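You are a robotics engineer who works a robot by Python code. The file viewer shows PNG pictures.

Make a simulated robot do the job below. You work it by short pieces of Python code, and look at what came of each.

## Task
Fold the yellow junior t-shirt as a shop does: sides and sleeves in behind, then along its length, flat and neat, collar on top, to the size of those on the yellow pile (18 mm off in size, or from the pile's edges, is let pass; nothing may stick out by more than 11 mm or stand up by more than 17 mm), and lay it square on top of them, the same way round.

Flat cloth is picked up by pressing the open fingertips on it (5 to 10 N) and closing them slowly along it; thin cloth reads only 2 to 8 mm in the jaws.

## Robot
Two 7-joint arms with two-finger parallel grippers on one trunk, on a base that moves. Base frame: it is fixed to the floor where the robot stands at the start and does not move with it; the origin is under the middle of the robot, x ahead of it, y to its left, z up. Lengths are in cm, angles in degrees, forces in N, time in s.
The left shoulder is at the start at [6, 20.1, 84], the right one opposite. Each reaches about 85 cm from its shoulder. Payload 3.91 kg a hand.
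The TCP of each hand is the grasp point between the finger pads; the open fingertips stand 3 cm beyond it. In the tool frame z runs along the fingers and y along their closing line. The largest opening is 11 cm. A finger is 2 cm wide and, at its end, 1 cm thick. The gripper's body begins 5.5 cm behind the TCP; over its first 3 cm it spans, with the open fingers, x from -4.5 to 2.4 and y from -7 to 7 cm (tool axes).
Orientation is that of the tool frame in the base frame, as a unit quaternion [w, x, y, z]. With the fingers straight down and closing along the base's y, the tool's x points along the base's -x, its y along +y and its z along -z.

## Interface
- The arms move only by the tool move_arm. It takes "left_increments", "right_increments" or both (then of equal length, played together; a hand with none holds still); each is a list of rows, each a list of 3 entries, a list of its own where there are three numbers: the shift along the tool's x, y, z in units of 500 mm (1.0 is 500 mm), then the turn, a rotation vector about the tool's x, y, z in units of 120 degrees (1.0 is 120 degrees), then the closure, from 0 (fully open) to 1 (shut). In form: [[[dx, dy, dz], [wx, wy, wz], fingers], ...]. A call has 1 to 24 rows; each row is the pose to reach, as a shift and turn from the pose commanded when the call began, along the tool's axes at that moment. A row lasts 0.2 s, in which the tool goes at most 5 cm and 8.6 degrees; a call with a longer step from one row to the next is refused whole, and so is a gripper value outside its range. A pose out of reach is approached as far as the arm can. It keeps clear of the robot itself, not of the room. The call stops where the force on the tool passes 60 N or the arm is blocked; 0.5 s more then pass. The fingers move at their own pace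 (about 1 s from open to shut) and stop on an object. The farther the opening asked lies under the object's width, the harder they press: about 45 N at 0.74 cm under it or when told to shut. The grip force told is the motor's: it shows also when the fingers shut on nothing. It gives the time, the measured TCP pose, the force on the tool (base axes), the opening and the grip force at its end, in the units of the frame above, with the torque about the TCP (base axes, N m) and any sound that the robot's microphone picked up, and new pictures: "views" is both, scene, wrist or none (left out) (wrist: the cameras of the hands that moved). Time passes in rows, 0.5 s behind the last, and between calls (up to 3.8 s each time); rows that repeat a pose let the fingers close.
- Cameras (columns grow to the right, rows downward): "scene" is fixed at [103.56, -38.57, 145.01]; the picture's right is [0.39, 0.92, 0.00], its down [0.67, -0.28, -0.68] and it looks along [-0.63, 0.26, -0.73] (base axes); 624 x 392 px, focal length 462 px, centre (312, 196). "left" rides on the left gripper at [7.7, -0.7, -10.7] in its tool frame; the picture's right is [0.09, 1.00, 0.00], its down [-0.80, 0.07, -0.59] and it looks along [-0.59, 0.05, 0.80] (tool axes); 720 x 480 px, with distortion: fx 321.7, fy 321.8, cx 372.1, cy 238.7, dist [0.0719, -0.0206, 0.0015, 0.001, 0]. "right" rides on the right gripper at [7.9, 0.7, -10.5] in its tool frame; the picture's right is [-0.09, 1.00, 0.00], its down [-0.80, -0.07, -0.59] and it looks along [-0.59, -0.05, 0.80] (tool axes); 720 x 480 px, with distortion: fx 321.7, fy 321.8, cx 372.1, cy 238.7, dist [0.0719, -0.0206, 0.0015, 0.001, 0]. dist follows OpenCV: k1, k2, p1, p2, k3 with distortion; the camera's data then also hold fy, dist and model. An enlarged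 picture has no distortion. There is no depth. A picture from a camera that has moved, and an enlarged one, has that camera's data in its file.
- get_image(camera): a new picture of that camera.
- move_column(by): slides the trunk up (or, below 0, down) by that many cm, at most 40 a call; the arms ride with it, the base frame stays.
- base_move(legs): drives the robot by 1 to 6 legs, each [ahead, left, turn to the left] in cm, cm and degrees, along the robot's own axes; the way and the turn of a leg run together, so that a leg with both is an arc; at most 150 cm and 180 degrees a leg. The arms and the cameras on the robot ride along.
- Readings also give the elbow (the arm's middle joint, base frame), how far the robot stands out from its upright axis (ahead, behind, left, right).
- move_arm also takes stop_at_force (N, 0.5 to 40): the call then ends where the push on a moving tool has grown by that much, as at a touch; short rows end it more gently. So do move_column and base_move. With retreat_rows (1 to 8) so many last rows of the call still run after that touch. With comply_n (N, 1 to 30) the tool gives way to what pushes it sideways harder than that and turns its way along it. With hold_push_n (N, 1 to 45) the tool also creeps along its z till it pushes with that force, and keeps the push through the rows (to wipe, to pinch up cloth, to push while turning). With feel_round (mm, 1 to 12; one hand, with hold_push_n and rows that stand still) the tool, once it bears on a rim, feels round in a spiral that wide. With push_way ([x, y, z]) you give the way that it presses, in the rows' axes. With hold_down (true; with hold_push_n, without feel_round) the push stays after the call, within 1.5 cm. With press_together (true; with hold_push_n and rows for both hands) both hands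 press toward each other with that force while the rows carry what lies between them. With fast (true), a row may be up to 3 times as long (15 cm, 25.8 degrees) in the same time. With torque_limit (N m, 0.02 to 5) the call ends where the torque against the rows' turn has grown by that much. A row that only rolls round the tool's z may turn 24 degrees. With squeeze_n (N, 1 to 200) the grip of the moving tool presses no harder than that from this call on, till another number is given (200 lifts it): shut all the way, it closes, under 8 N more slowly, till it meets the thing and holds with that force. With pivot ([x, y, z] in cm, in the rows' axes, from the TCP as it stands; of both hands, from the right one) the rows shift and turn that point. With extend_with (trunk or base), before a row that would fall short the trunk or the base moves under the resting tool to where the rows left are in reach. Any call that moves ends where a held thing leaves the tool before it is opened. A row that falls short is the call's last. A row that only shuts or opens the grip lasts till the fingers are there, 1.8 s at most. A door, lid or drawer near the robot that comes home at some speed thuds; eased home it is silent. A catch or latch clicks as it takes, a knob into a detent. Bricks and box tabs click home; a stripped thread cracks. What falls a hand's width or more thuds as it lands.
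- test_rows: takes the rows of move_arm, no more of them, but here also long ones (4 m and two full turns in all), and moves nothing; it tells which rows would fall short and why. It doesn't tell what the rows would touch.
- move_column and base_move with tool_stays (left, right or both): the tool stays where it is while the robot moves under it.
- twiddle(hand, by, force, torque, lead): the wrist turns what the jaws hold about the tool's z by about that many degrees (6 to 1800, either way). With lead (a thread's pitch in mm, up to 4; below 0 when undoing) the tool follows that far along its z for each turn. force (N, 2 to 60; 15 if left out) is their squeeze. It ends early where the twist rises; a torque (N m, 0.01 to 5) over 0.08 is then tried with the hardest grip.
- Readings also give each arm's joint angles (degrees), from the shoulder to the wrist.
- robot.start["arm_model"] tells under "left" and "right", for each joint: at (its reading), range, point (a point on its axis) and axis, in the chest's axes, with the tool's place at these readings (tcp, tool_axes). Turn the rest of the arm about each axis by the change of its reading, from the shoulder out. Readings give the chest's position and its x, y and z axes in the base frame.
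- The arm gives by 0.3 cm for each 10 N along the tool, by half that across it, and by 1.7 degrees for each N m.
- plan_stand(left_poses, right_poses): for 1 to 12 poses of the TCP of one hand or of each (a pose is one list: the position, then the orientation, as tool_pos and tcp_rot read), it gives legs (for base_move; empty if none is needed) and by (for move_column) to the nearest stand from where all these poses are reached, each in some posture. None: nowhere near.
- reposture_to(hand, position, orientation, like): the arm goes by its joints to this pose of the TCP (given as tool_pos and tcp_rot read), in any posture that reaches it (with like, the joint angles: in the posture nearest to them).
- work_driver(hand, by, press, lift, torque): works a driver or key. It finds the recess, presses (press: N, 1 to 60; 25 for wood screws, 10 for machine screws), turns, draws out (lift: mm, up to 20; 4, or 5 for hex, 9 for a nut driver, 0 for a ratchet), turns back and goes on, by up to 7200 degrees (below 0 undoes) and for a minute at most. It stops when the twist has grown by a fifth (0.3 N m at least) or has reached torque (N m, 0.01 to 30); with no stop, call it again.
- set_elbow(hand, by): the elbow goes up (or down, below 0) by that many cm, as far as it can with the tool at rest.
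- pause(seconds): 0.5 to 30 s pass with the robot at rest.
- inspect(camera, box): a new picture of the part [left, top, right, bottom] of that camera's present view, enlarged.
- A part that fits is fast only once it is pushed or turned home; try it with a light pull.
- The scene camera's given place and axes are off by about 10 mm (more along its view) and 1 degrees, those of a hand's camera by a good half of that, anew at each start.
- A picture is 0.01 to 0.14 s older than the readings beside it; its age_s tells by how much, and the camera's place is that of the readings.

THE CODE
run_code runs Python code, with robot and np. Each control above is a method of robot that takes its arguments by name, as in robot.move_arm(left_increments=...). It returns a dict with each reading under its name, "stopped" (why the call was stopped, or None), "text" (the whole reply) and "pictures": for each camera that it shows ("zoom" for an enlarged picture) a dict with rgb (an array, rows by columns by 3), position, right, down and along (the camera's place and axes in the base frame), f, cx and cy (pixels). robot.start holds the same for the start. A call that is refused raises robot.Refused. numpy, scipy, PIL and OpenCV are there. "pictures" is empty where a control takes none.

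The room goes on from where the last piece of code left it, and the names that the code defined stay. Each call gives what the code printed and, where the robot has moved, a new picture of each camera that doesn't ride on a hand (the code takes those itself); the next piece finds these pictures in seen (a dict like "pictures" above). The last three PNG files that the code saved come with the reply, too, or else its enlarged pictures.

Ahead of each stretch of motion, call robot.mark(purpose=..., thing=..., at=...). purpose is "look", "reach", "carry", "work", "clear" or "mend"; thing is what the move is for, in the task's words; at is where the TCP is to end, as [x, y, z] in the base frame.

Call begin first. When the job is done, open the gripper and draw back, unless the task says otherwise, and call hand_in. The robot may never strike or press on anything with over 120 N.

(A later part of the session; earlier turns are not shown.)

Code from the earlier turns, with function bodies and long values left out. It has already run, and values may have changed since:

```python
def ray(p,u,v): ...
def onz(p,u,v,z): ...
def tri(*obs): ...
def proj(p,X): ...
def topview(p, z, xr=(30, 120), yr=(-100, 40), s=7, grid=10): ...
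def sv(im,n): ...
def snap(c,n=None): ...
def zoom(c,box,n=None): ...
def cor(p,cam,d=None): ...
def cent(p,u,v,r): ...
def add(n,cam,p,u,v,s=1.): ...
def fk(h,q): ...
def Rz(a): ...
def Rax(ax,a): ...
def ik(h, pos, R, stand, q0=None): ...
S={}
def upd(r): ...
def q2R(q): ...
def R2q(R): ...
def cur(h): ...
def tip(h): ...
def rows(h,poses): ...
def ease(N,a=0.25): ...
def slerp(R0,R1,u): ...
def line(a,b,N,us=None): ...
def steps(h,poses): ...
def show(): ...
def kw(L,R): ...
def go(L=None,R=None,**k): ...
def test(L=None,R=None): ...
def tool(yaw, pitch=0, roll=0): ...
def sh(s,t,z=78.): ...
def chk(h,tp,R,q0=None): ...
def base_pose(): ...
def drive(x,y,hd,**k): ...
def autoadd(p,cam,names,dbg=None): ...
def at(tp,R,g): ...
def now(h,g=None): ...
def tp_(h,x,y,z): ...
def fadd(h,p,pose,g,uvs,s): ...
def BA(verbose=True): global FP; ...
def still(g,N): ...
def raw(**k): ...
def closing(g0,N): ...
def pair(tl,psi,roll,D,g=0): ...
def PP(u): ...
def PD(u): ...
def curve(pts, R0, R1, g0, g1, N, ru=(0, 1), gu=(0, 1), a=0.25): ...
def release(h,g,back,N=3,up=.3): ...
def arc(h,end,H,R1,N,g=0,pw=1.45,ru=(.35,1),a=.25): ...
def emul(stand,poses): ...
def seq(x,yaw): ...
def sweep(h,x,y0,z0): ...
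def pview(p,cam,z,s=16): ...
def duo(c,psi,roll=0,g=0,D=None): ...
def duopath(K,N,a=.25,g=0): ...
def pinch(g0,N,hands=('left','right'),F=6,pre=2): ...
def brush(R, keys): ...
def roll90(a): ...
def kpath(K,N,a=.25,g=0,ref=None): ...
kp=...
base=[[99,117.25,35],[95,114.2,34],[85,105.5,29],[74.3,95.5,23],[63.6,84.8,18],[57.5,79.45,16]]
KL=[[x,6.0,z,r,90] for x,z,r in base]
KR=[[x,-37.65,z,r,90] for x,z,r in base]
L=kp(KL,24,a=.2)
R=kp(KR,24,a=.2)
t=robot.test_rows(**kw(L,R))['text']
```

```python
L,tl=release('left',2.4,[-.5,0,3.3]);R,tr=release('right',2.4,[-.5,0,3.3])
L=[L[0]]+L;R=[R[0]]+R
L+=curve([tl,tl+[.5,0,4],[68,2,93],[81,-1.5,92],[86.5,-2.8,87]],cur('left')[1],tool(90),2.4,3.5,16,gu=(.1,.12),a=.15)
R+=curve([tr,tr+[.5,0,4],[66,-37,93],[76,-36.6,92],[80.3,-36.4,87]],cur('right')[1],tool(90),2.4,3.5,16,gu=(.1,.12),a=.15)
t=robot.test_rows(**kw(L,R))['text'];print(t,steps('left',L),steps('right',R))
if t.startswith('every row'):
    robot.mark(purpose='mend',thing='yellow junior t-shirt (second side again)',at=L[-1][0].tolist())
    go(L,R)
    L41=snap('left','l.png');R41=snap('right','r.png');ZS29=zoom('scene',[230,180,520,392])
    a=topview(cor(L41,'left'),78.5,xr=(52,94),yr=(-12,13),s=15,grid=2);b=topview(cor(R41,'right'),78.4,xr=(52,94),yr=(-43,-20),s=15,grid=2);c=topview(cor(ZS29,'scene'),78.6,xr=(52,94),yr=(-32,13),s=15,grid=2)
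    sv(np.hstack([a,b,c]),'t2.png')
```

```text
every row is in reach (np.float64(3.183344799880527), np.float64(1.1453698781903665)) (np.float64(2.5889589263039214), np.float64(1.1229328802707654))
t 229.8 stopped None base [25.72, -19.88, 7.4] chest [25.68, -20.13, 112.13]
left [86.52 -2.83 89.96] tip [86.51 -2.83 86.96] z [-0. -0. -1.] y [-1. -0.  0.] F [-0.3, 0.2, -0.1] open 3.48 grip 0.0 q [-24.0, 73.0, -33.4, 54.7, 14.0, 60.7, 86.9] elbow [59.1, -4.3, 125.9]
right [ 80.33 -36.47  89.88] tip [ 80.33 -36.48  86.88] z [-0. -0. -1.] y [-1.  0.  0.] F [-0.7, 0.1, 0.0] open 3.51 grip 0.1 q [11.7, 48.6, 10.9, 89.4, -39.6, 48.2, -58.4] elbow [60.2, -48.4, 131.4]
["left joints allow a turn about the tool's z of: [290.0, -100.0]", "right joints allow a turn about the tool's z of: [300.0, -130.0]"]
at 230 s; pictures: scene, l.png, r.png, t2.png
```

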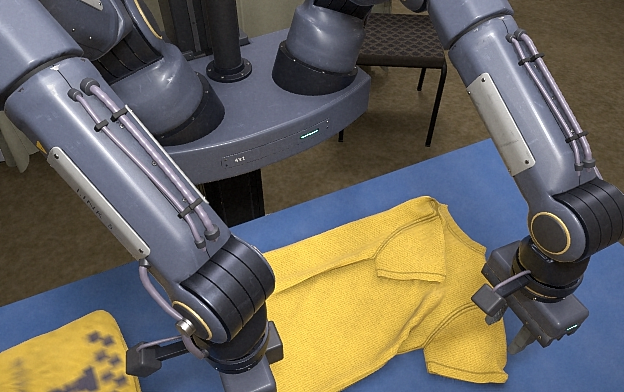

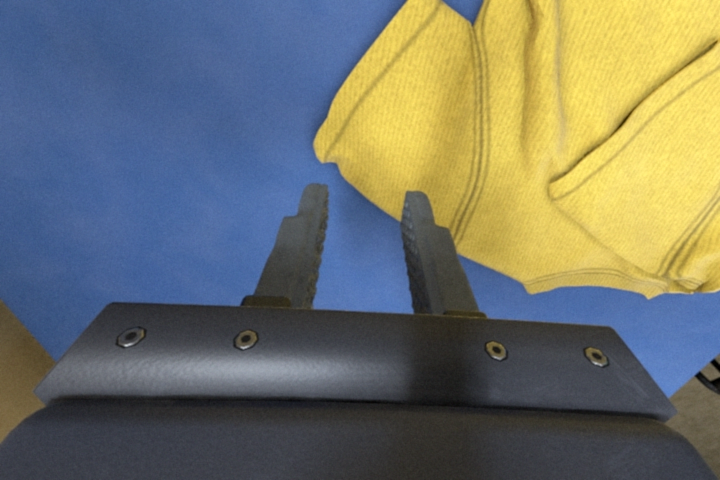

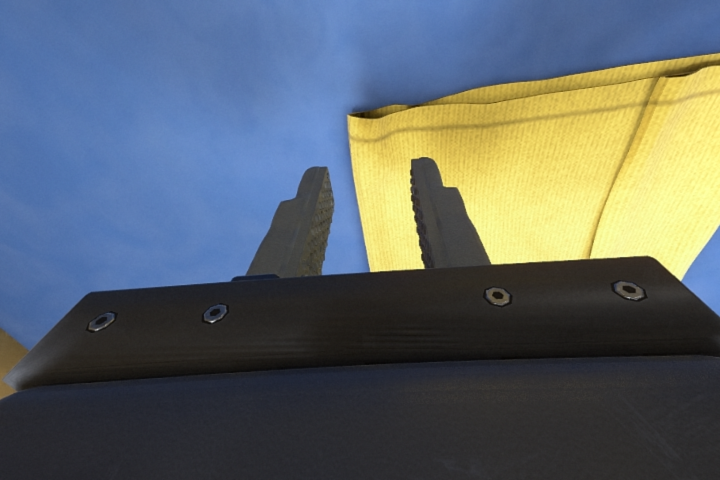

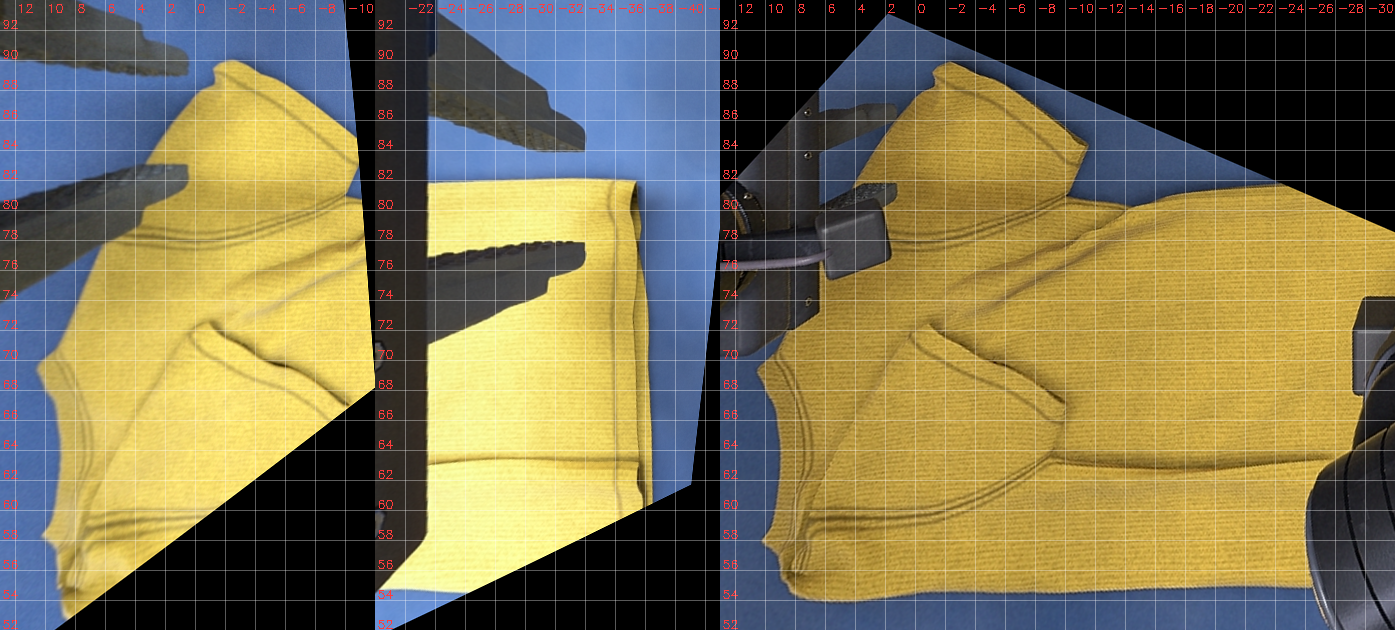

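```python
z=zoom('scene',[385,185,495,260],'z1.png')
z=zoom('left',[290,80,420,200],'z2.png')
z=zoom('right',[335,60,520,183],'z3.png')
```

```text
at 230 s; pictures: z1.png, z2.png, z3.png
```

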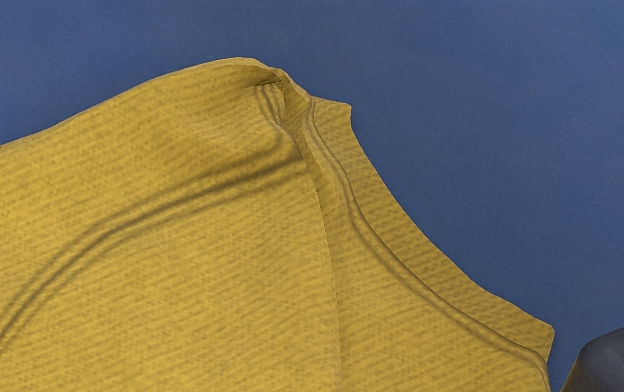

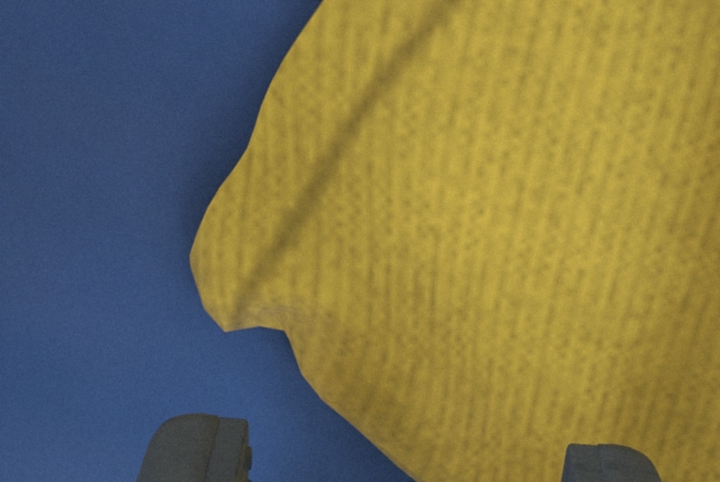

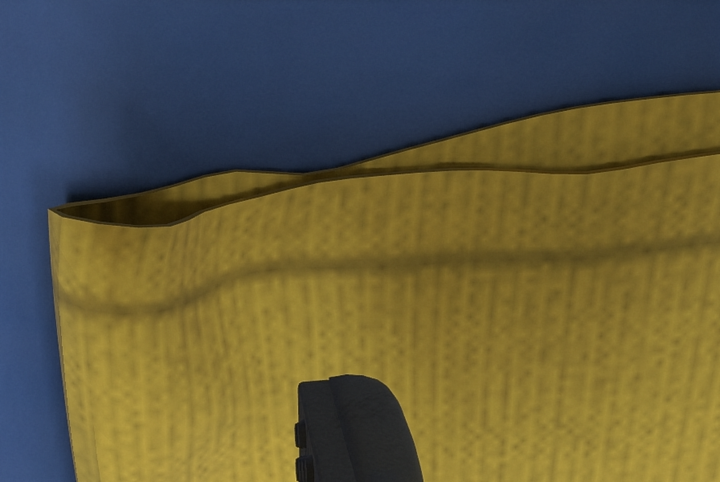

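```python
go(line(now('left',3.5),at([86.9,-2.8,78.9],tool(90),3.5),5),line(now('right',3.5),at([79.5,-35.8,78.9],tool(90),3.5),5))
raw(left_increments=still(3.5,6),right_increments=still(3.5,6),hold_push_n=7)
pinch(3.5,8,F=7,pre=0)
L42=snap('left','l.png');R42=snap('right','r.png');ZS30=zoom('scene',[170,180,520,392])
sv(topview(cor(ZS30,'scene'),78.6,xr=(50,94),yr=(-42,14),s=18,grid=2),'t3.png')
```

```text
t 231.3 stopped None base [25.72, -19.88, 7.4] chest [25.71, -20.12, 112.13]
left [86.93 -2.72 81.86] tip [86.92 -2.72 78.86] z [-0.  0. -1.] y [-1. -0.  0.] F [-0.3, 0.3, 0.2] open 3.48 grip 0.1 q [-19.7, 82.2, -32.0, 50.1, 14.8, 55.3, 86.9] elbow [61.1, -4.2, 120.4]
right [ 79.54 -35.8   81.94] tip [ 79.54 -35.79  78.94] z [-0.  0. -1.] y [-1.   -0.01  0.  ] F [-0.3, 0.0, 0.3] open 3.51 grip 0.1 q [11.9, 58.0, 7.0, 88.9, -43.6, 38.6, -55.2] elbow [63.3, -47.2, 126.9]
["left joints allow a turn about the tool's z of: [280.0, -100.0]", "right joints allow a turn about the tool's z of: [300.0, -130.0]"]
t 232.7 stopped None base [25.72, -19.88, 7.4] chest [25.59, -20.12, 112.15]
left [86.96 -2.72 81.26] tip [86.96 -2.72 78.26] z [ 0. -0. -1.] y [-1. -0.  0.] F [-1.9, 0.2, 9.8] open 3.48 grip 0.0 q [-19.3, 83.1, -31.8, 49.3, 14.8, 54.9, 86.9] elbow [61.3, -4.1, 119.8]
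right [ 79.54 -35.81  81.26] tip [ 79.54 -35.8   78.26] z [-0.  0. -1.] y [-1.   -0.01  0.  ] F [-1.1, -0.4, 7.6] open 3.51 grip 0.1 q [12.0, 59.2, 6.7, 88.2, -43.8, 38.2, -55.1] elbow [63.6, -47.0, 126.4]
t 237.2 stopped None base [25.72, -19.88, 7.4] chest [25.61, -20.13, 112.14]
left [86.96 -2.73 81.27] tip [86.98 -2.73 78.27] z [ 0.01 -0.   -1.  ] y [-1.    0.   -0.01] F [-0.7, -0.4, 7.5] open 0.32 grip 45.4 q [-19.4, 82.8, -31.7, 50.0, 14.8, 54.1, 86.6] elbow [61.2, -4.1, 120.0]
right [ 79.56 -35.78  81.27] tip [ 79.57 -35.78  78.27] z [ 0. -0. -1.] y [-1.   -0.01 -0.  ] F [-0.2, -0.4, 7.1] open 0.32 grip 45.0 q [11.5, 59.1, 6.2, 88.5, -44.1, 37.8, -54.6] elbow [63.6, -46.8, 126.5]
at 237 s; pictures: scene, l.png, r.png, t3.png
```

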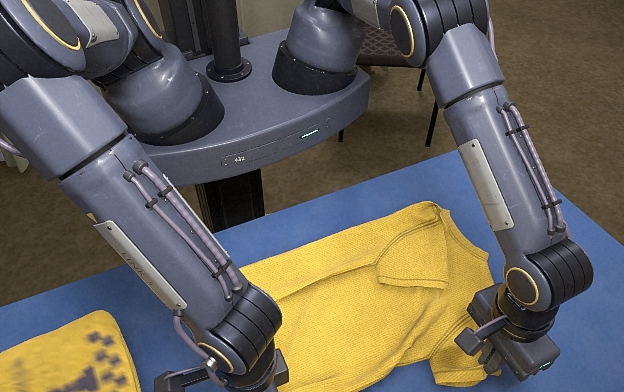

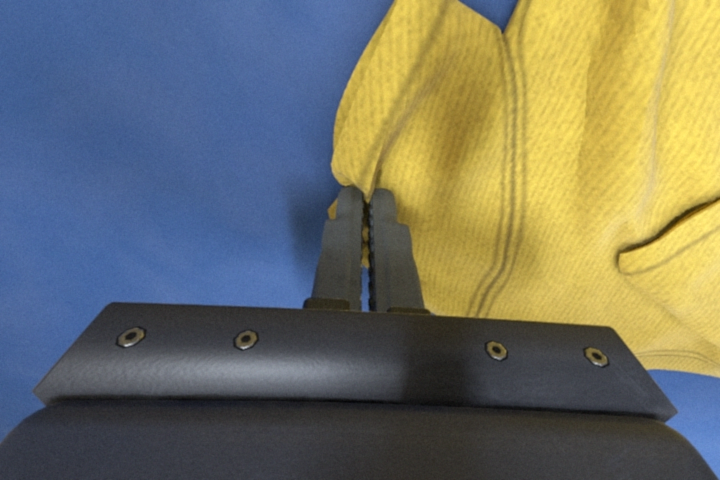

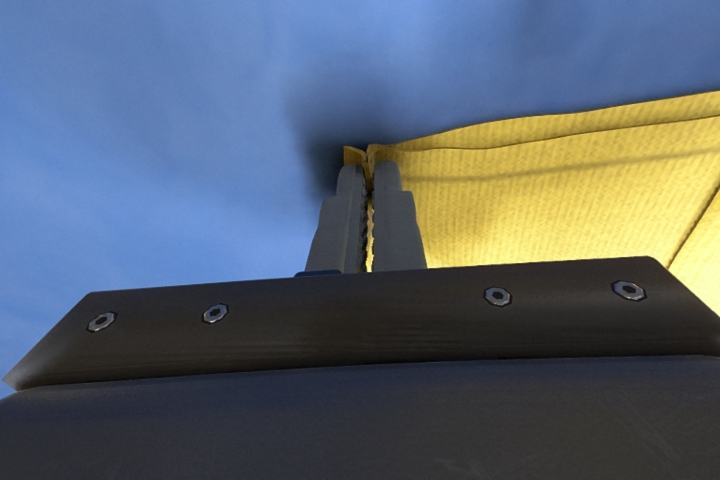

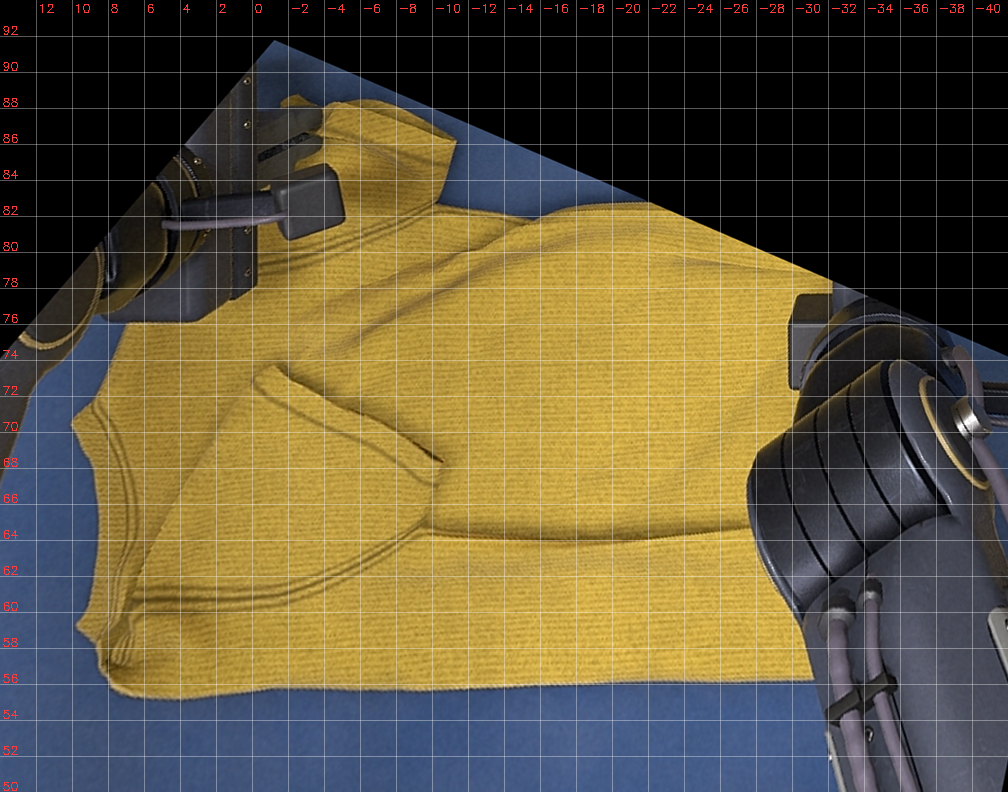

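```python
KL=[[*tip('left'),0,90],[86.3,-2.4,82,0,90],[83,-2.1,87,0,90],[78.5,-2.0,90.6,0,90],[74.5,-2.0,91.6,2,90],[71,-2.1,89.6,7,90],[67,-2.2,85.2,13,90],[63.5,-2.3,80.4,18,90]]
KR=[[*tip('right'),0,90],[79.3,-36.2,79.6,0,90],[78.2,-36.8,81.4,0,90],[76.5,-37.1,82.6,0,90],[75,-37.2,83,2,90],[73.6,-37.2,82.4,7,90],[71.9,-37.1,81,13,90],[70.4,-37.1,79.7,18,90]]
L=kp(KL,22,a=.2);R=kp(KR,22,a=.2,ref=KL)
t=robot.test_rows(**kw(L,R))['text'];print(t,steps('left',L),steps('right',R))
if t.startswith('every row'):
    robot.mark(purpose='mend',thing='yellow junior t-shirt (second side again)',at=L[-1][0].tolist())
    go(L,R)
    L43=snap('left','l.png');R43=snap('right');ZS31=zoom('scene',[190,180,510,392],'z1.png')
    sv(topview(cor(ZS31,'scene'),78.7,xr=(50,82),yr=(-42,14),s=18,grid=2),'t3.png')
```

```text
every row is in reach (np.float64(2.1195263355476626), np.float64(2.5940246277918457)) (np.float64(0.866626173421592), np.float64(2.5940246277918457))
t 242.1 stopped None base [25.72, -19.88, 7.4] chest [25.61, -20.06, 112.08]
left [62.42 -2.22 83.12] tip [63.33 -2.22 80.26] z [ 0.3  -0.   -0.95] y [-0.95 -0.   -0.3 ] F [0.0, 0.2, 0.1] open 0.3 grip 44.4 q [-25.5, 56.3, -21.1, 127.2, 13.8, -15.2, 81.1] elbow [54.5, -0.9, 133.9]
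right [ 69.37 -37.08  82.39] tip [ 70.29 -37.07  79.53] z [ 0.31  0.   -0.95] y [-0.95  0.   -0.31] F [-0.1, 0.4, 0.3] open 0.32 grip 44.8 q [-31.1, 65.5, -48.2, 123.8, -50.7, -23.7, -22.6] elbow [58.7, -25.8, 130.7]
["left joints allow a turn about the tool's z of: [150.0, -210.0]", "right joints allow a turn about the tool's z of: [360.0, -190.0]"]
at 244 s; pictures: scene, l.png, z1.png, t3.png
```

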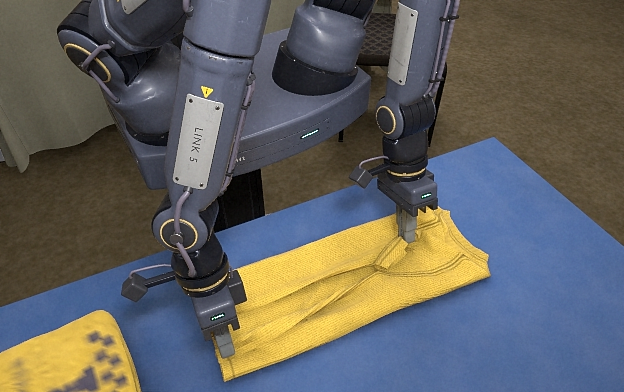

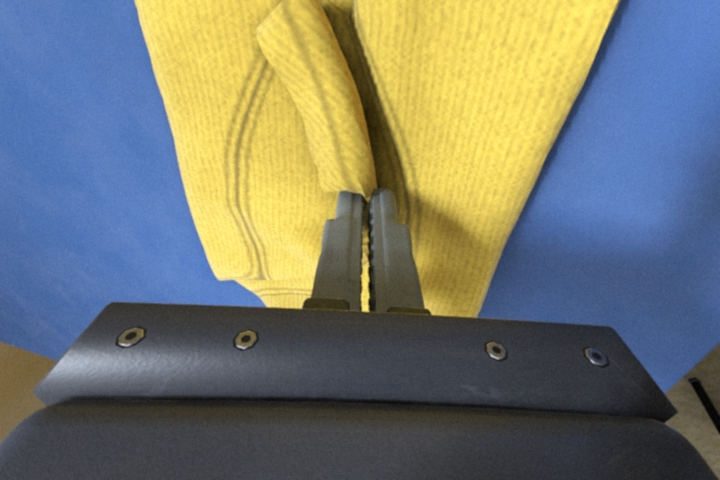

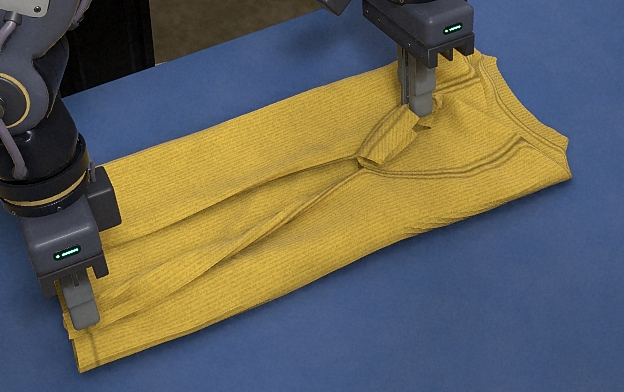

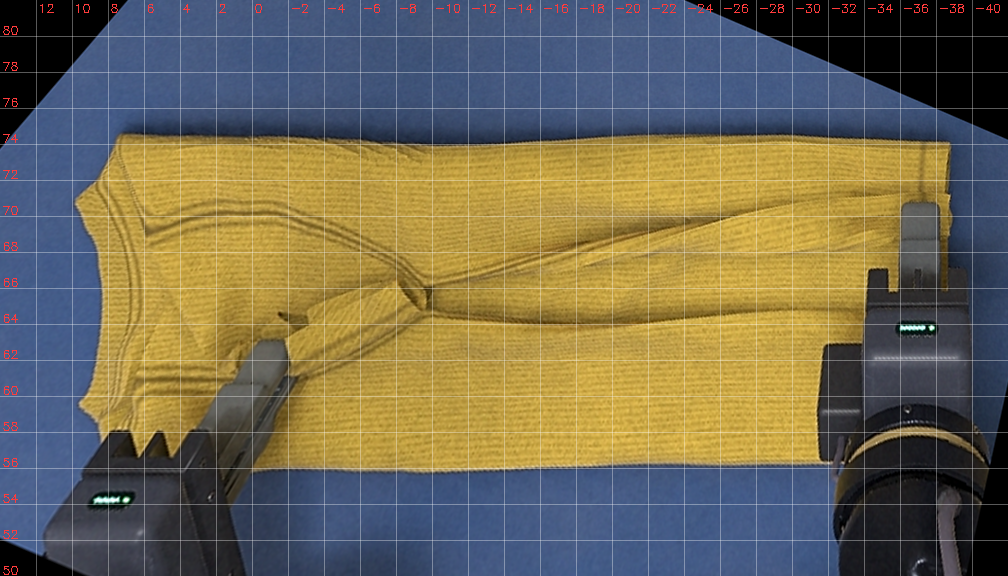

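```python
def brushx(keys,yaw=90):
    # keys: x,y,z of the trailing (far) fingertip's pad edge, opening, lean ; brushing toward the robot
    o=[]
    for k in keys:
        x,y,z,g,a=k[:5];yw=k[5] if len(k)>5 else yaw
        R=Rz(yw-90)@Rax([0,1,0],-a)@tool(90);o.append(at(np.array([x,y,z])+R[:,1]*g/2,R,g))
    return o
L=brushx([(64.8,-2.2,81.1,3,18),(64.9,-2.2,81.4,3,15),(65.6,-2.5,81.7,4.5,8),(66.3,-3,81.5,6,2),(66.6,-3.2,80.6,6,0),(66.5,-3.2,79.85,6,0),
          (65.6,-3.2,79.8,6,0),(64.4,-3.2,79.75,6,0),(63.2,-3.2,79.7,6,0),(62,-3.2,79.65,6,0),(60.8,-3.2,79.6,6,0),(59.6,-3.2,79.55,6,0),(58.4,-3.2,79.5,6,0),(57.4,-3.2,79.6,6,0),(57,-3.2,80.6,6,0),(57.6,-3.2,83,6,0),(59.5,-3,86,6,0),(62,-2.6,88.5,6,0),(64,-2.2,90,6,0)])
R=brushx([(71.7,-37.1,80.4,3,18),(71.8,-37.1,80.6,3,12),(72.1,-37,80.6,4,5),(72.4,-36.9,80.4,4.5,-2),(72.5,-36.8,79.9,4.5,-8),(72.5,-36.8,79.4,4.5,-12),
          (71.8,-36.8,79.35,4.5,-12),(70.9,-36.8,79.3,4.5,-12),(70,-36.8,79.3,4.5,-12),(69,-36.8,79.25,4.5,-12),(68,-36.8,79.2,4.5,-12),(67,-36.8,79.2,4.5,-12),(66.1,-36.8,79.2,4.5,-12),(65.4,-36.8,79.3,4.5,-12),(65.2,-36.8,80.4,4.5,-12),(65.8,-36.5,83,4.5,-9),(67.3,-35.5,86,4.5,-5),(69,-34.5,88.5,4.5,-2),(70,-34,90,4.5,0)])
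t=robot.test_rows(**kw(L,R))['text'];print(t,steps('left',L),steps('right',R))
if t.startswith('every row'):
    robot.mark(purpose='clear',thing='yellow junior t-shirt (second side)',at=L[-1][0].tolist())
    go(L,R)
    L44=snap('left','l.png');R44=snap('right','r.png');ZS32=zoom('scene',[190,180,510,392],'z1.png')
```

```text
every row is in reach (np.float64(3.558089374931439), np.float64(7.000000000000001)) (np.float64(3.2947589223942404), np.float64(7.0))
t 250.8 stopped None base [25.72, -19.88, 7.4] chest [25.59, -20.12, 112.06]
left [61.06 -2.36 92.92] tip [61.06 -2.35 89.92] z [ 0.  0. -1.] y [-1.  0.  0.] F [-0.5, 0.3, 0.0] open 6.02 grip 0.1 q [-45.8, 43.7, -40.5, 120.5, 14.3, 29.0, 82.5] elbow [45.8, -4.5, 140.8]
right [ 67.77 -33.94  92.91] tip [ 67.76 -33.94  89.91] z [-0.  0. -1.] y [-1.    0.01  0.  ] F [-0.4, 0.2, 0.1] open 4.52 grip 0.0 q [9.9, 34.4, 14.9, 116.9, -46.6, 40.8, -40.7] elbow [54.3, -49.3, 137.1]
["left joints allow a turn about the tool's z of: [320.0, -130.0]", "right joints allow a turn about the tool's z of: [310.0, -150.0]"]
at 251 s; pictures: scene, l.png, r.png, z1.png
```

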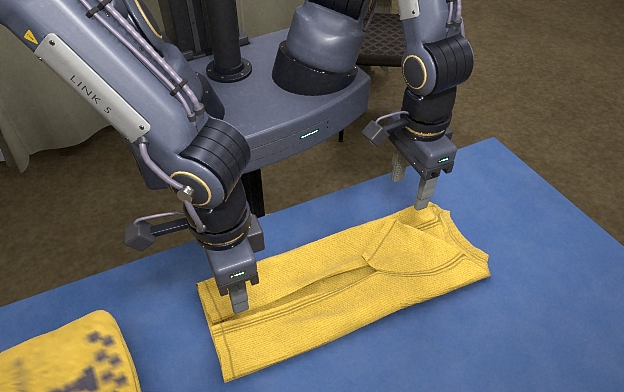

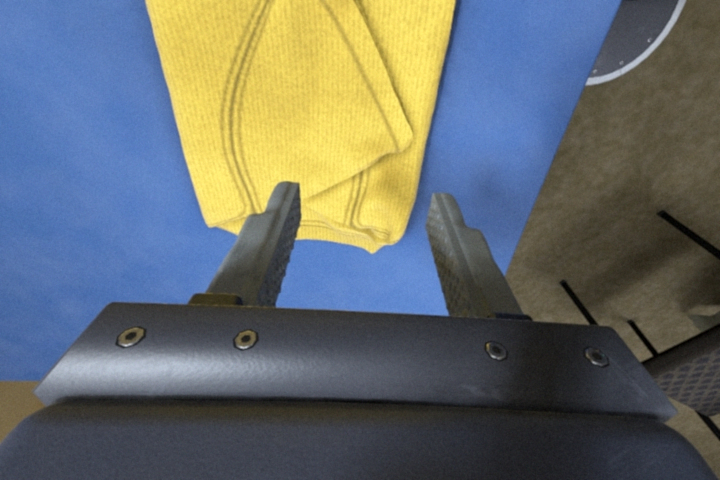

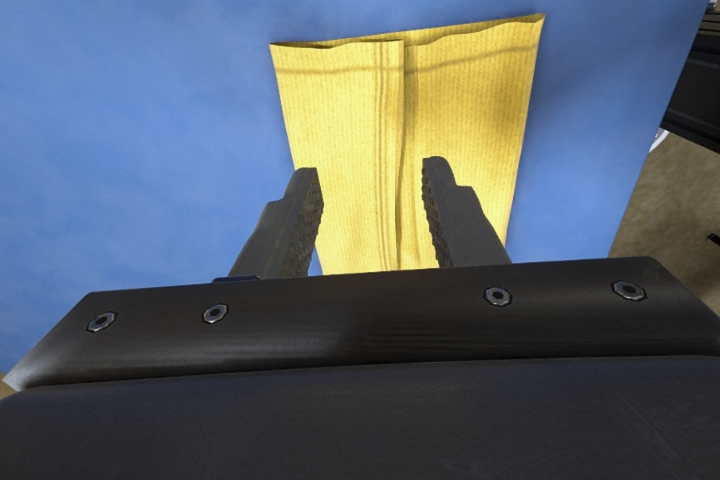

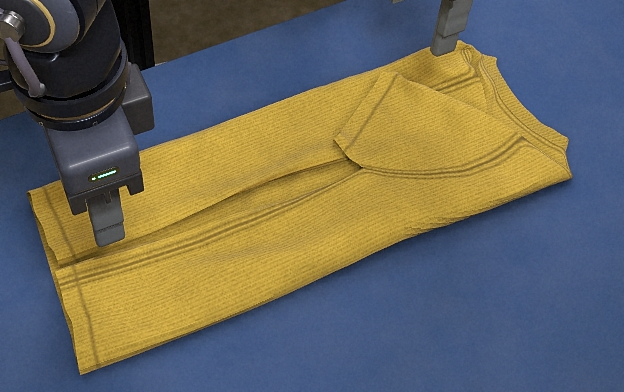

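```python
ZL17=zoom('left',[320,170,440,270],'z1.png');ZS33=zoom('scene',[400,185,470,235],'z2.png')
a=topview(cor(L44,'left'),78.7,xr=(52,78),yr=(-12,13),s=18,grid=2);b=topview(cor(R44,'right'),78.5,xr=(52,78),yr=(-43,-15),s=18,grid=2);c=topview(cor(ZS32,'scene'),78.7,xr=(52,78),yr=(-42,13),s=18,grid=2)
sv(np.vstack([np.pad(np.hstack([a,b]),((0,0),(0,c.shape[1]-a.shape[1]-b.shape[1]),(0,0))),c]),'t2.png')
```

```text
at 251 s; pictures: z1.png, z2.png, t2.png
```

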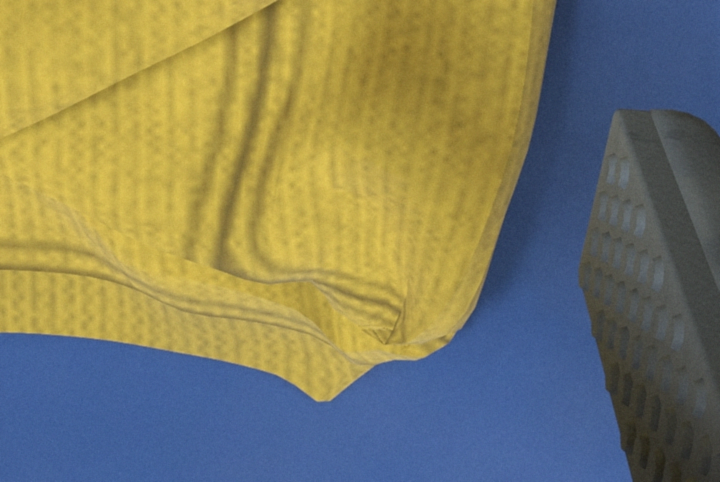

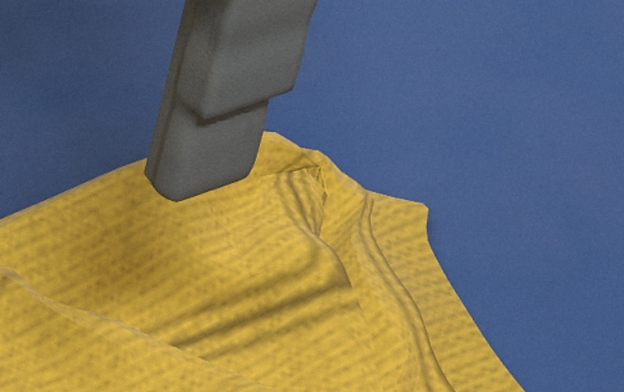

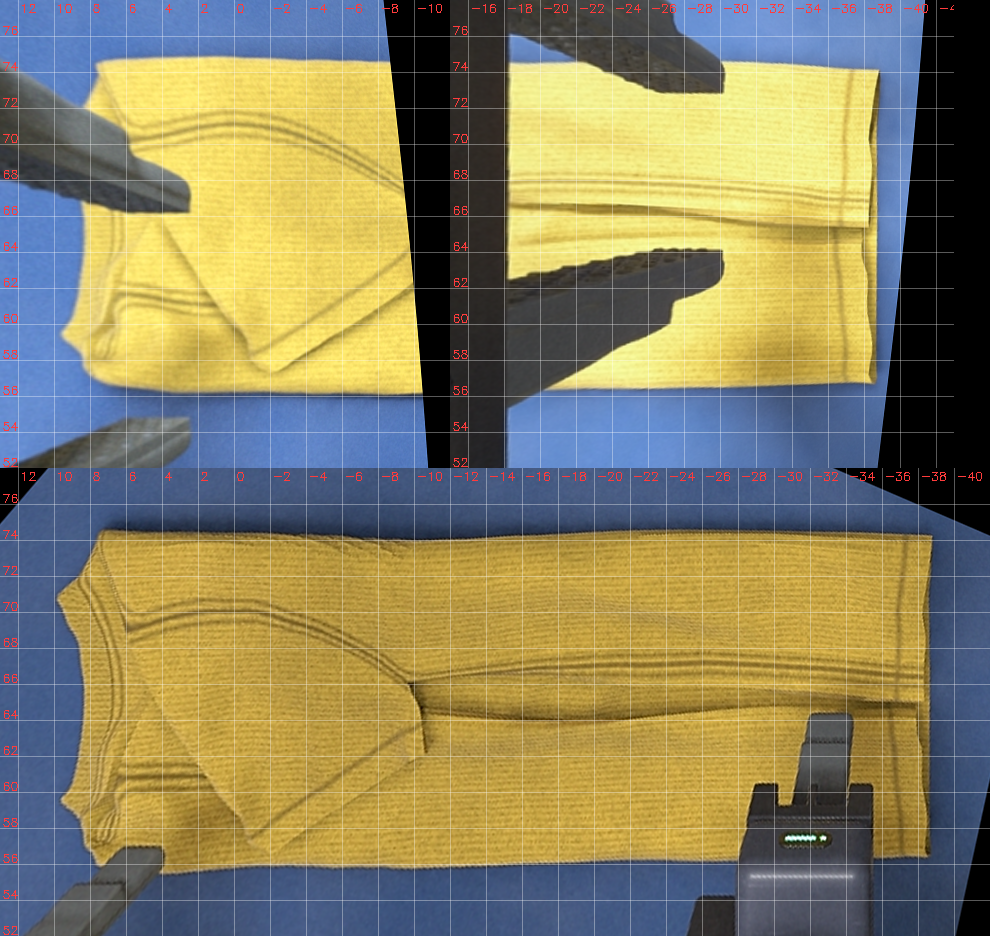

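```python
print(tri((cor(ZL17,'left'),388,343),(cor(ZS33,'scene'),322,168)),tri((cor(ZL17,'left'),323,402),(cor(ZS33,'scene'),426,205)))
L=brushx([(63.6,-.8,89,4,0),(62.8,2,86.5,4,0),(61.8,4.8,84,4,0),(61,6.3,82,4,0),(60.8,6.6,80.5,4,0),(60.6,6.6,79.6,4,0),(59.8,6.6,79.45,4,0),(58.9,6.6,79.35,4,0),(58,6.6,79.25,4,0),(57.1,6.6,79.1,4,0),(56.2,6.6,79,4,0),(55.4,6.6,78.95,4,0),(54.8,6.6,79.1,4,0),(54.7,6.5,80.4,4,0),(55.3,5.8,83,4,0,87),(56.8,4,86.5,4,0,82),(58.5,1.3,89.3,4.4,0,76),(60,-1.5,91,4.4,0,70)])
t=robot.test_rows(**kw(L,None))['text'];print(t,steps('left',L))
if t.startswith('every row'):
    robot.mark(purpose='mend',thing='yellow junior t-shirt (pleat at the shoulder)',at=L[12][0].tolist())
    go(L)
    L45=snap('left','l.png');ZS34=zoom('scene',[370,180,510,290],'z2.png')
    sv(topview(cor(L45,'left'),78.7,xr=(52,78),yr=(-12,13),s=22,grid=2),'t2.png')
```

```text
(array([58.39,  7.15, 79.9 ]), [0.01, 0.01]) (array([59.36,  9.89, 78.37]), [0.01, 0.01])
every row is in reach (np.float64(4.146731697298582), np.float64(6.0))
t 255.0 stopped None base [25.72, -19.88, 7.4] chest [25.58, -20.11, 112.05]
left [57.94 -0.76 94.02] tip [57.94 -0.76 91.02] z [-0.  0. -1.] y [-0.94  0.35  0.  ] F [-0.4, 0.3, 0.0] open 4.43 grip 0.0 q [-44.1, 36.6, -39.1, 126.7, 5.1, 27.2, 67.9] elbow [43.61, -1.3, 142.4]
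right [ 67.77 -33.92  92.91] tip [ 67.76 -33.92  89.91] z [-0.  0. -1.] y [-1.    0.01  0.  ] F [-0.4, 0.2, 0.0] open 4.52 grip 0.0 q [9.9, 34.4, 14.9, 116.8, -46.6, 40.8, -40.7] elbow [54.3, -49.3, 137.1]
["left joints allow a turn about the tool's z of: [300.0, -160.0]"]
at 255 s; pictures: scene, l.png, z2.png, t2.png
```

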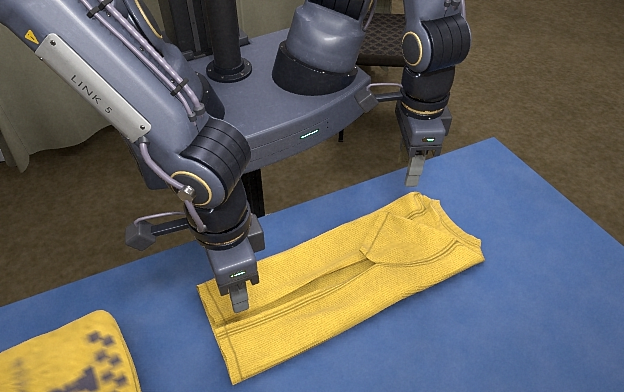

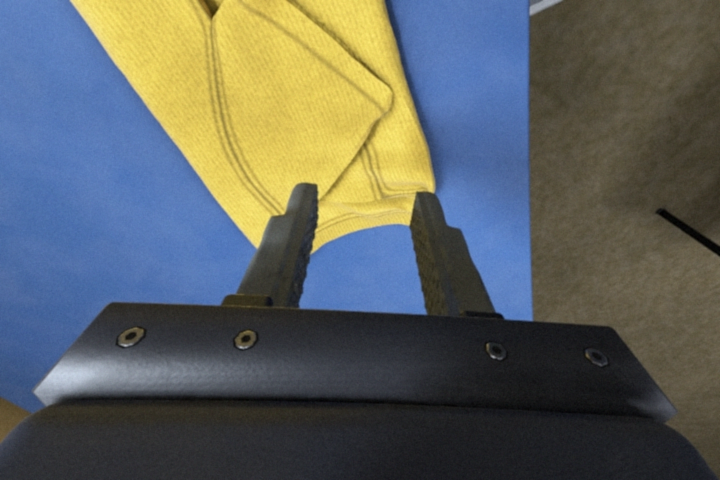

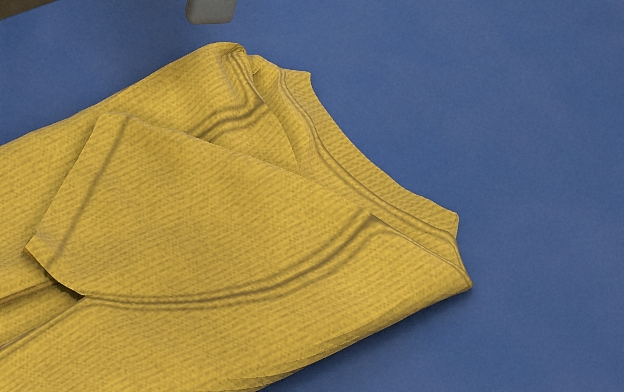

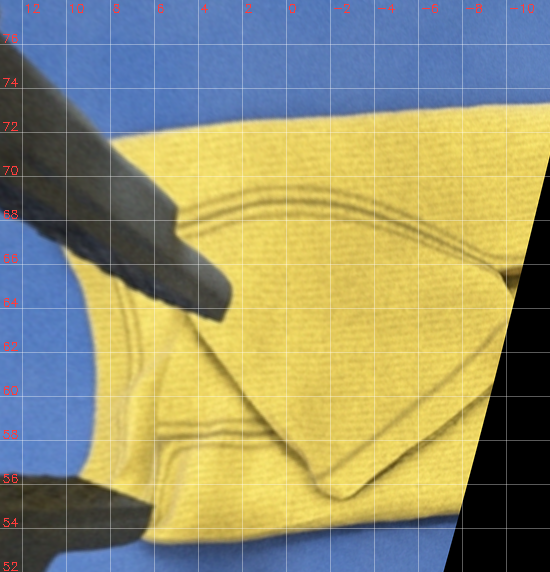

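```python
ZS35=zoom('scene',[185,175,505,392],'z1.png');R46=snap('right')
b=topview(cor(R46,'right'),78.5,xr=(50,80),yr=(-43,-15),s=18,grid=2);c=topview(cor(ZS35,'scene'),78.7,xr=(50,80),yr=(-42,13),s=18,grid=2)
sv(np.hstack([c,b]),'t2.png')
z=zoom('scene',[390,180,460,230],'z2.png')
```

```text
at 255 s; pictures: z1.png, t2.png, z2.png
```

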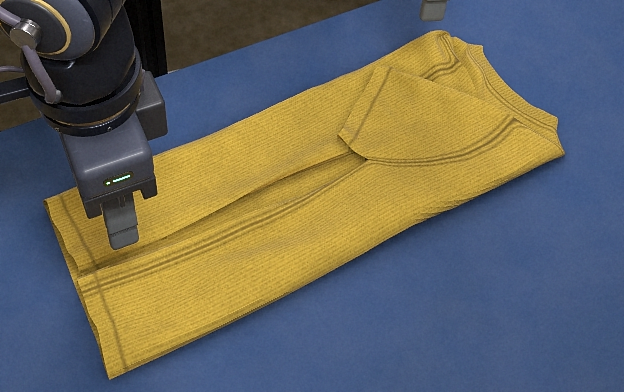

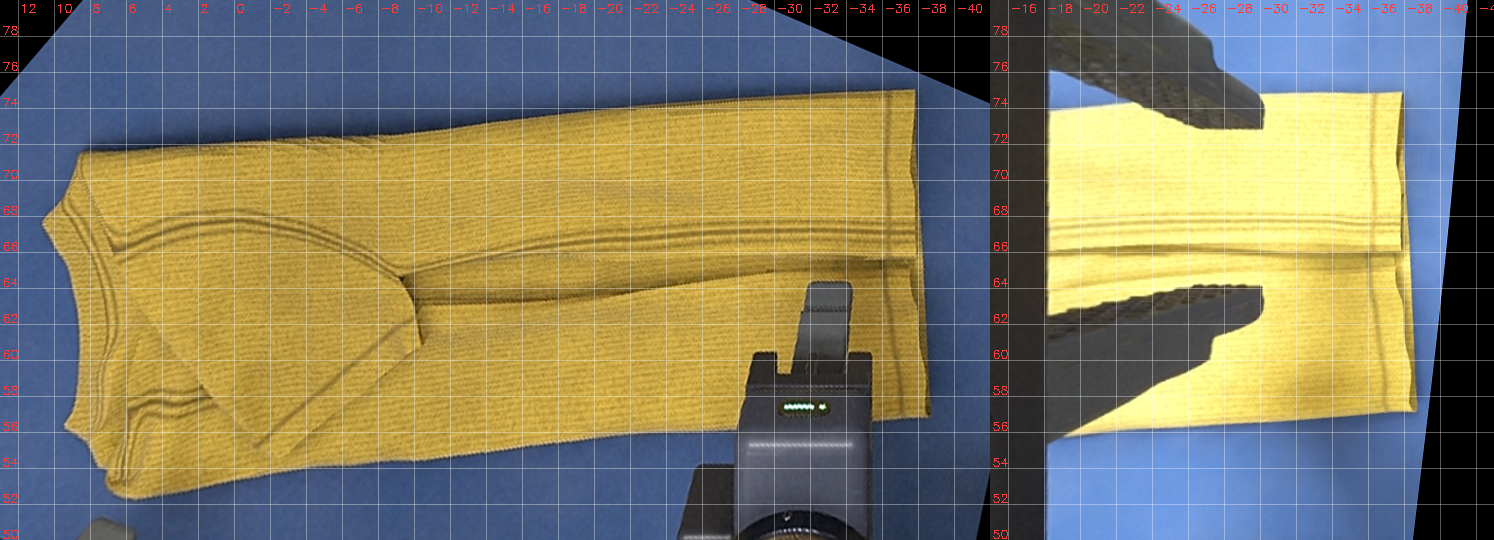

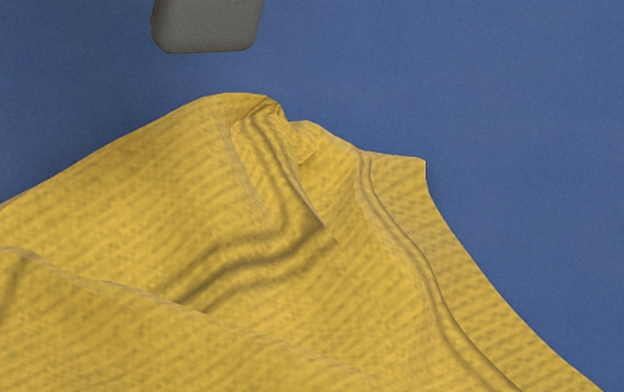

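```python
robot.mark(purpose='reach',thing='yellow junior t-shirt (hem)',at=[59.3,-35.45,81.5])
R=curve([tip('right'),[71.5,-35,89.5],[72.6,-34.85,84]],cur('right')[1],tool(183.5),4.4,4.4,18,ru=(0,.85))
L=curve([tip('left'),[56,-14,92],[57.8,-28,89.5],[59.3,-35.45,84]],cur('left')[1],tool(3.5),4.4,4.4,18,ru=(0,.75))
ex=[duo([65.95,-35.15,78.5],3.5,0,4.4,13.3)]+[duo([65.95-3.2*u,-35.15+39*u,78.5+1.8*u+19*(1-abs(1-2*u)**1.45)],3.5+2*u,0,0,13.3) for u in (.25,.5,.75,1)]+[duo([62.1,11.8,80],5.5,0,0,13.3)]
t=robot.test_rows(**kw(L+[p[0] for p in ex],R+[p[1] for p in ex]))['text'];print(t,steps('left',L),steps('right',R))
if t.startswith('every row'):
    go(L,R)
    L47=snap('left','l.png');R47=snap('right','r.png')
    a=topview(cor(L47,'left'),78.7,xr=(52,80),yr=(-44,-22),s=22,grid=2);b=topview(cor(R47,'right'),78.7,xr=(52,80),yr=(-44,-22),s=22,grid=2)
    sv(np.hstack([a,b]),'t1.png')
```

```text
every row is in reach (np.float64(2.5959709014778642), np.float64(5.990632670678617)) (np.float64(0.8122961027542934), np.float64(7.48067348177414))
t 259.7 stopped None base [25.72, -19.88, 7.4] chest [25.61, -20.22, 112.12]
left [ 59.52 -35.42  87.13] tip [ 59.52 -35.41  84.13] z [-0.  0. -1.] y [-0.06  1.    0.  ] F [-0.1, 0.5, -0.2] open 4.43 grip 0.0 q [-61.8, 71.6, -10.5, 86.3, -1.4, 39.3, 54.2] elbow [46.7, -20.0, 131.9]
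right [ 72.59 -34.93  87.02] tip [ 72.58 -34.94  84.02] z [-0. -0. -1.] y [ 0.06 -1.    0.  ] F [-0.4, 0.1, 0.2] open 4.52 grip 0.0 q [24.4, 49.7, 28.1, 106.5, -64.4, 47.0, -127.6] elbow [59.6, -53.5, 129.0]
["left joints allow a turn about the tool's z of: [270.0, -150.0]", "right joints allow a turn about the tool's z of: [340.0, -50.0]"]
at 260 s; pictures: scene, l.png, r.png, t1.png
```

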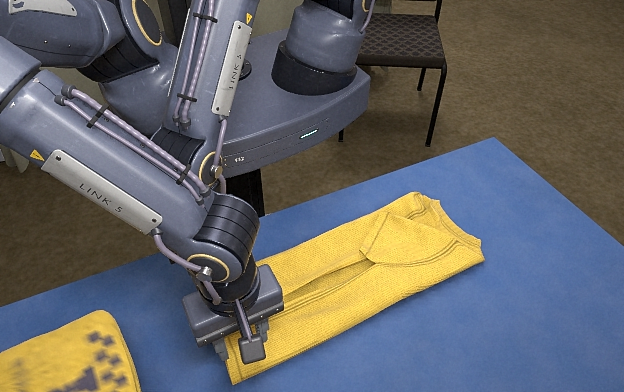

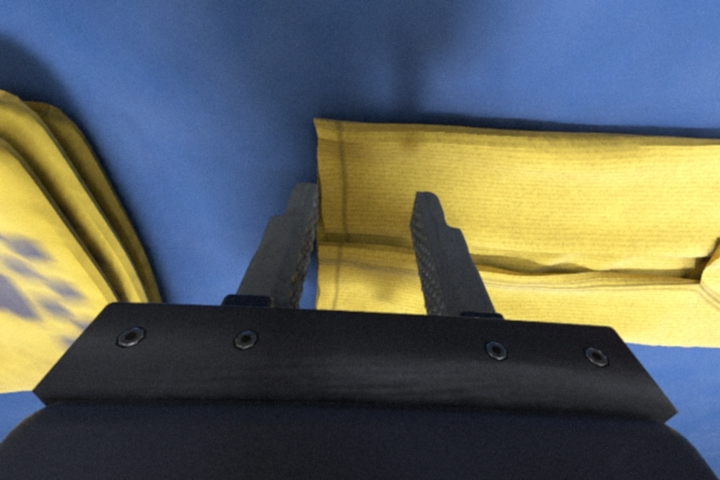

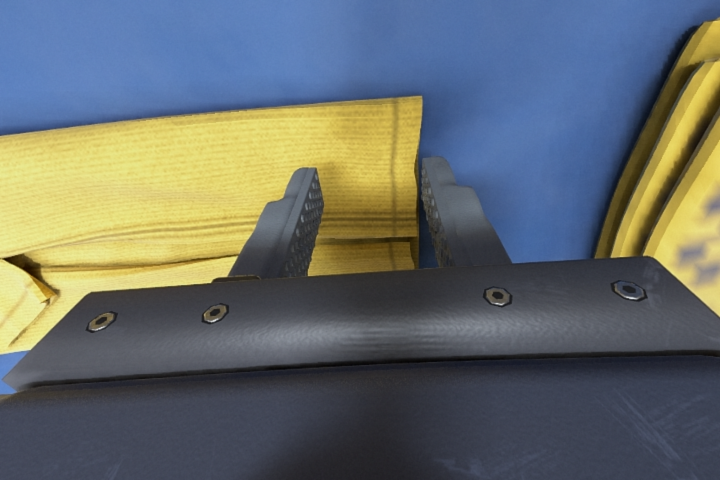

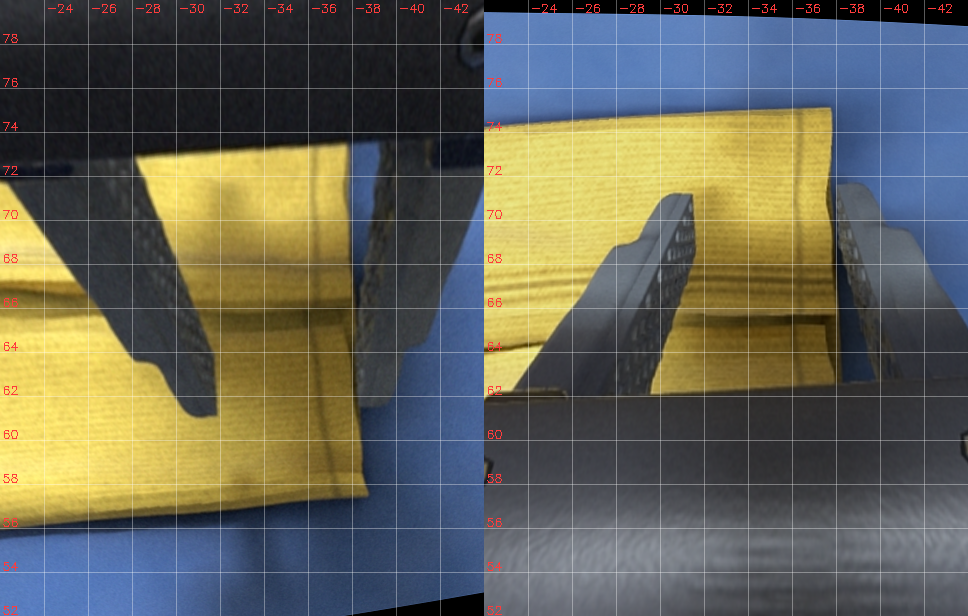

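```python
go(line(now('left',4.4),at([59.45,-35.3,79.1],tool(3.5),4.4),4),line(now('right',4.4),at([72.6,-34.65,79.1],tool(183.5),4.4),4))
raw(left_increments=still(4.4,6),right_increments=still(4.4,6),hold_push_n=7)
robot.mark(purpose='work',thing='yellow junior t-shirt (length fold)',at=S['left_tool_pos'])
pinch(4.4,10,F=7,pre=0)
L48=snap('left','l.png');R48=snap('right','r.png');ZS36=zoom('scene',[170,180,520,392])
sv(topview(cor(ZS36,'scene'),78.6,xr=(50,80),yr=(-40,13),s=18,grid=2),'t3.png')
```

```text
t 261.5 stopped None base [25.72, -19.88, 7.4] chest [25.62, -20.22, 112.12]
left [ 59.43 -35.33  82.13] tip [ 59.42 -35.32  79.13] z [-0.  0. -1.] y [-0.06  1.    0.  ] F [-0.4, 0.4, 0.2] open 4.43 grip 0.0 q [-60.6, 78.2, -10.4, 84.7, -1.2, 34.2, 54.1] elbow [48.0, -21.7, 128.5]
right [ 72.58 -34.61  82.1 ] tip [ 72.59 -34.59  79.1 ] z [ 0.    0.01 -1.  ] y [ 0.07 -1.   -0.01] F [-0.3, -0.2, 0.2] open 4.43 grip 0.2 q [23.4, 56.3, 23.5, 104.8, -70.5, 41.7, -123.9] elbow [61.8, -52.6, 125.9]
["left joints allow a turn about the tool's z of: [270.0, -150.0]", "right joints allow a turn about the tool's z of: [330.0, -50.0]"]
t 262.9 stopped None base [25.72, -19.88, 7.4] chest [25.54, -20.19, 112.14]
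left [ 59.38 -35.34  81.47] tip [ 59.38 -35.34  78.47] z [ 0.  0. -1.] y [-0.06  1.    0.  ] F [-0.1, 1.5, 7.0] open 4.43 grip 0.0 q [-60.4, 79.2, -10.3, 84.3, -1.2, 33.7, 54.1] elbow [48.2, -21.9, 128.0]
right [ 72.58 -34.61  81.46] tip [ 72.6  -34.59  78.46] z [ 0.01  0.01 -1.  ] y [ 0.07 -1.   -0.01] F [-0.8, -0.3, 7.8] open 4.41 grip 0.0 q [23.3, 57.3, 22.8, 104.3, -71.3, 41.0, -123.5] elbow [62.1, -52.5, 125.5]
t 267.5 stopped None base [25.72, -19.88, 7.4] chest [25.55, -20.2, 112.12]
left [ 59.43 -35.33  81.48] tip [ 59.44 -35.36  78.48] z [ 0.   -0.01 -1.  ] y [-0.06  1.   -0.01] F [0.1, -0.2, 6.3] open 0.46 grip 45.5 q [-60.1, 78.9, -10.2, 84.8, -1.1, 32.8, 53.8] elbow [48.3, -21.7, 128.1]
right [ 72.63 -34.58  81.49] tip [ 72.64 -34.56  78.49] z [ 0.    0.01 -1.  ] y [ 0.07 -1.   -0.01] F [-0.8, 0.0, 7.7] open 0.4 grip 44.8 q [23.2, 57.3, 22.9, 104.1, -70.9, 41.1, -123.7] elbow [62.1, -52.5, 125.5]
at 268 s; pictures: scene, l.png, r.png, t3.png
```

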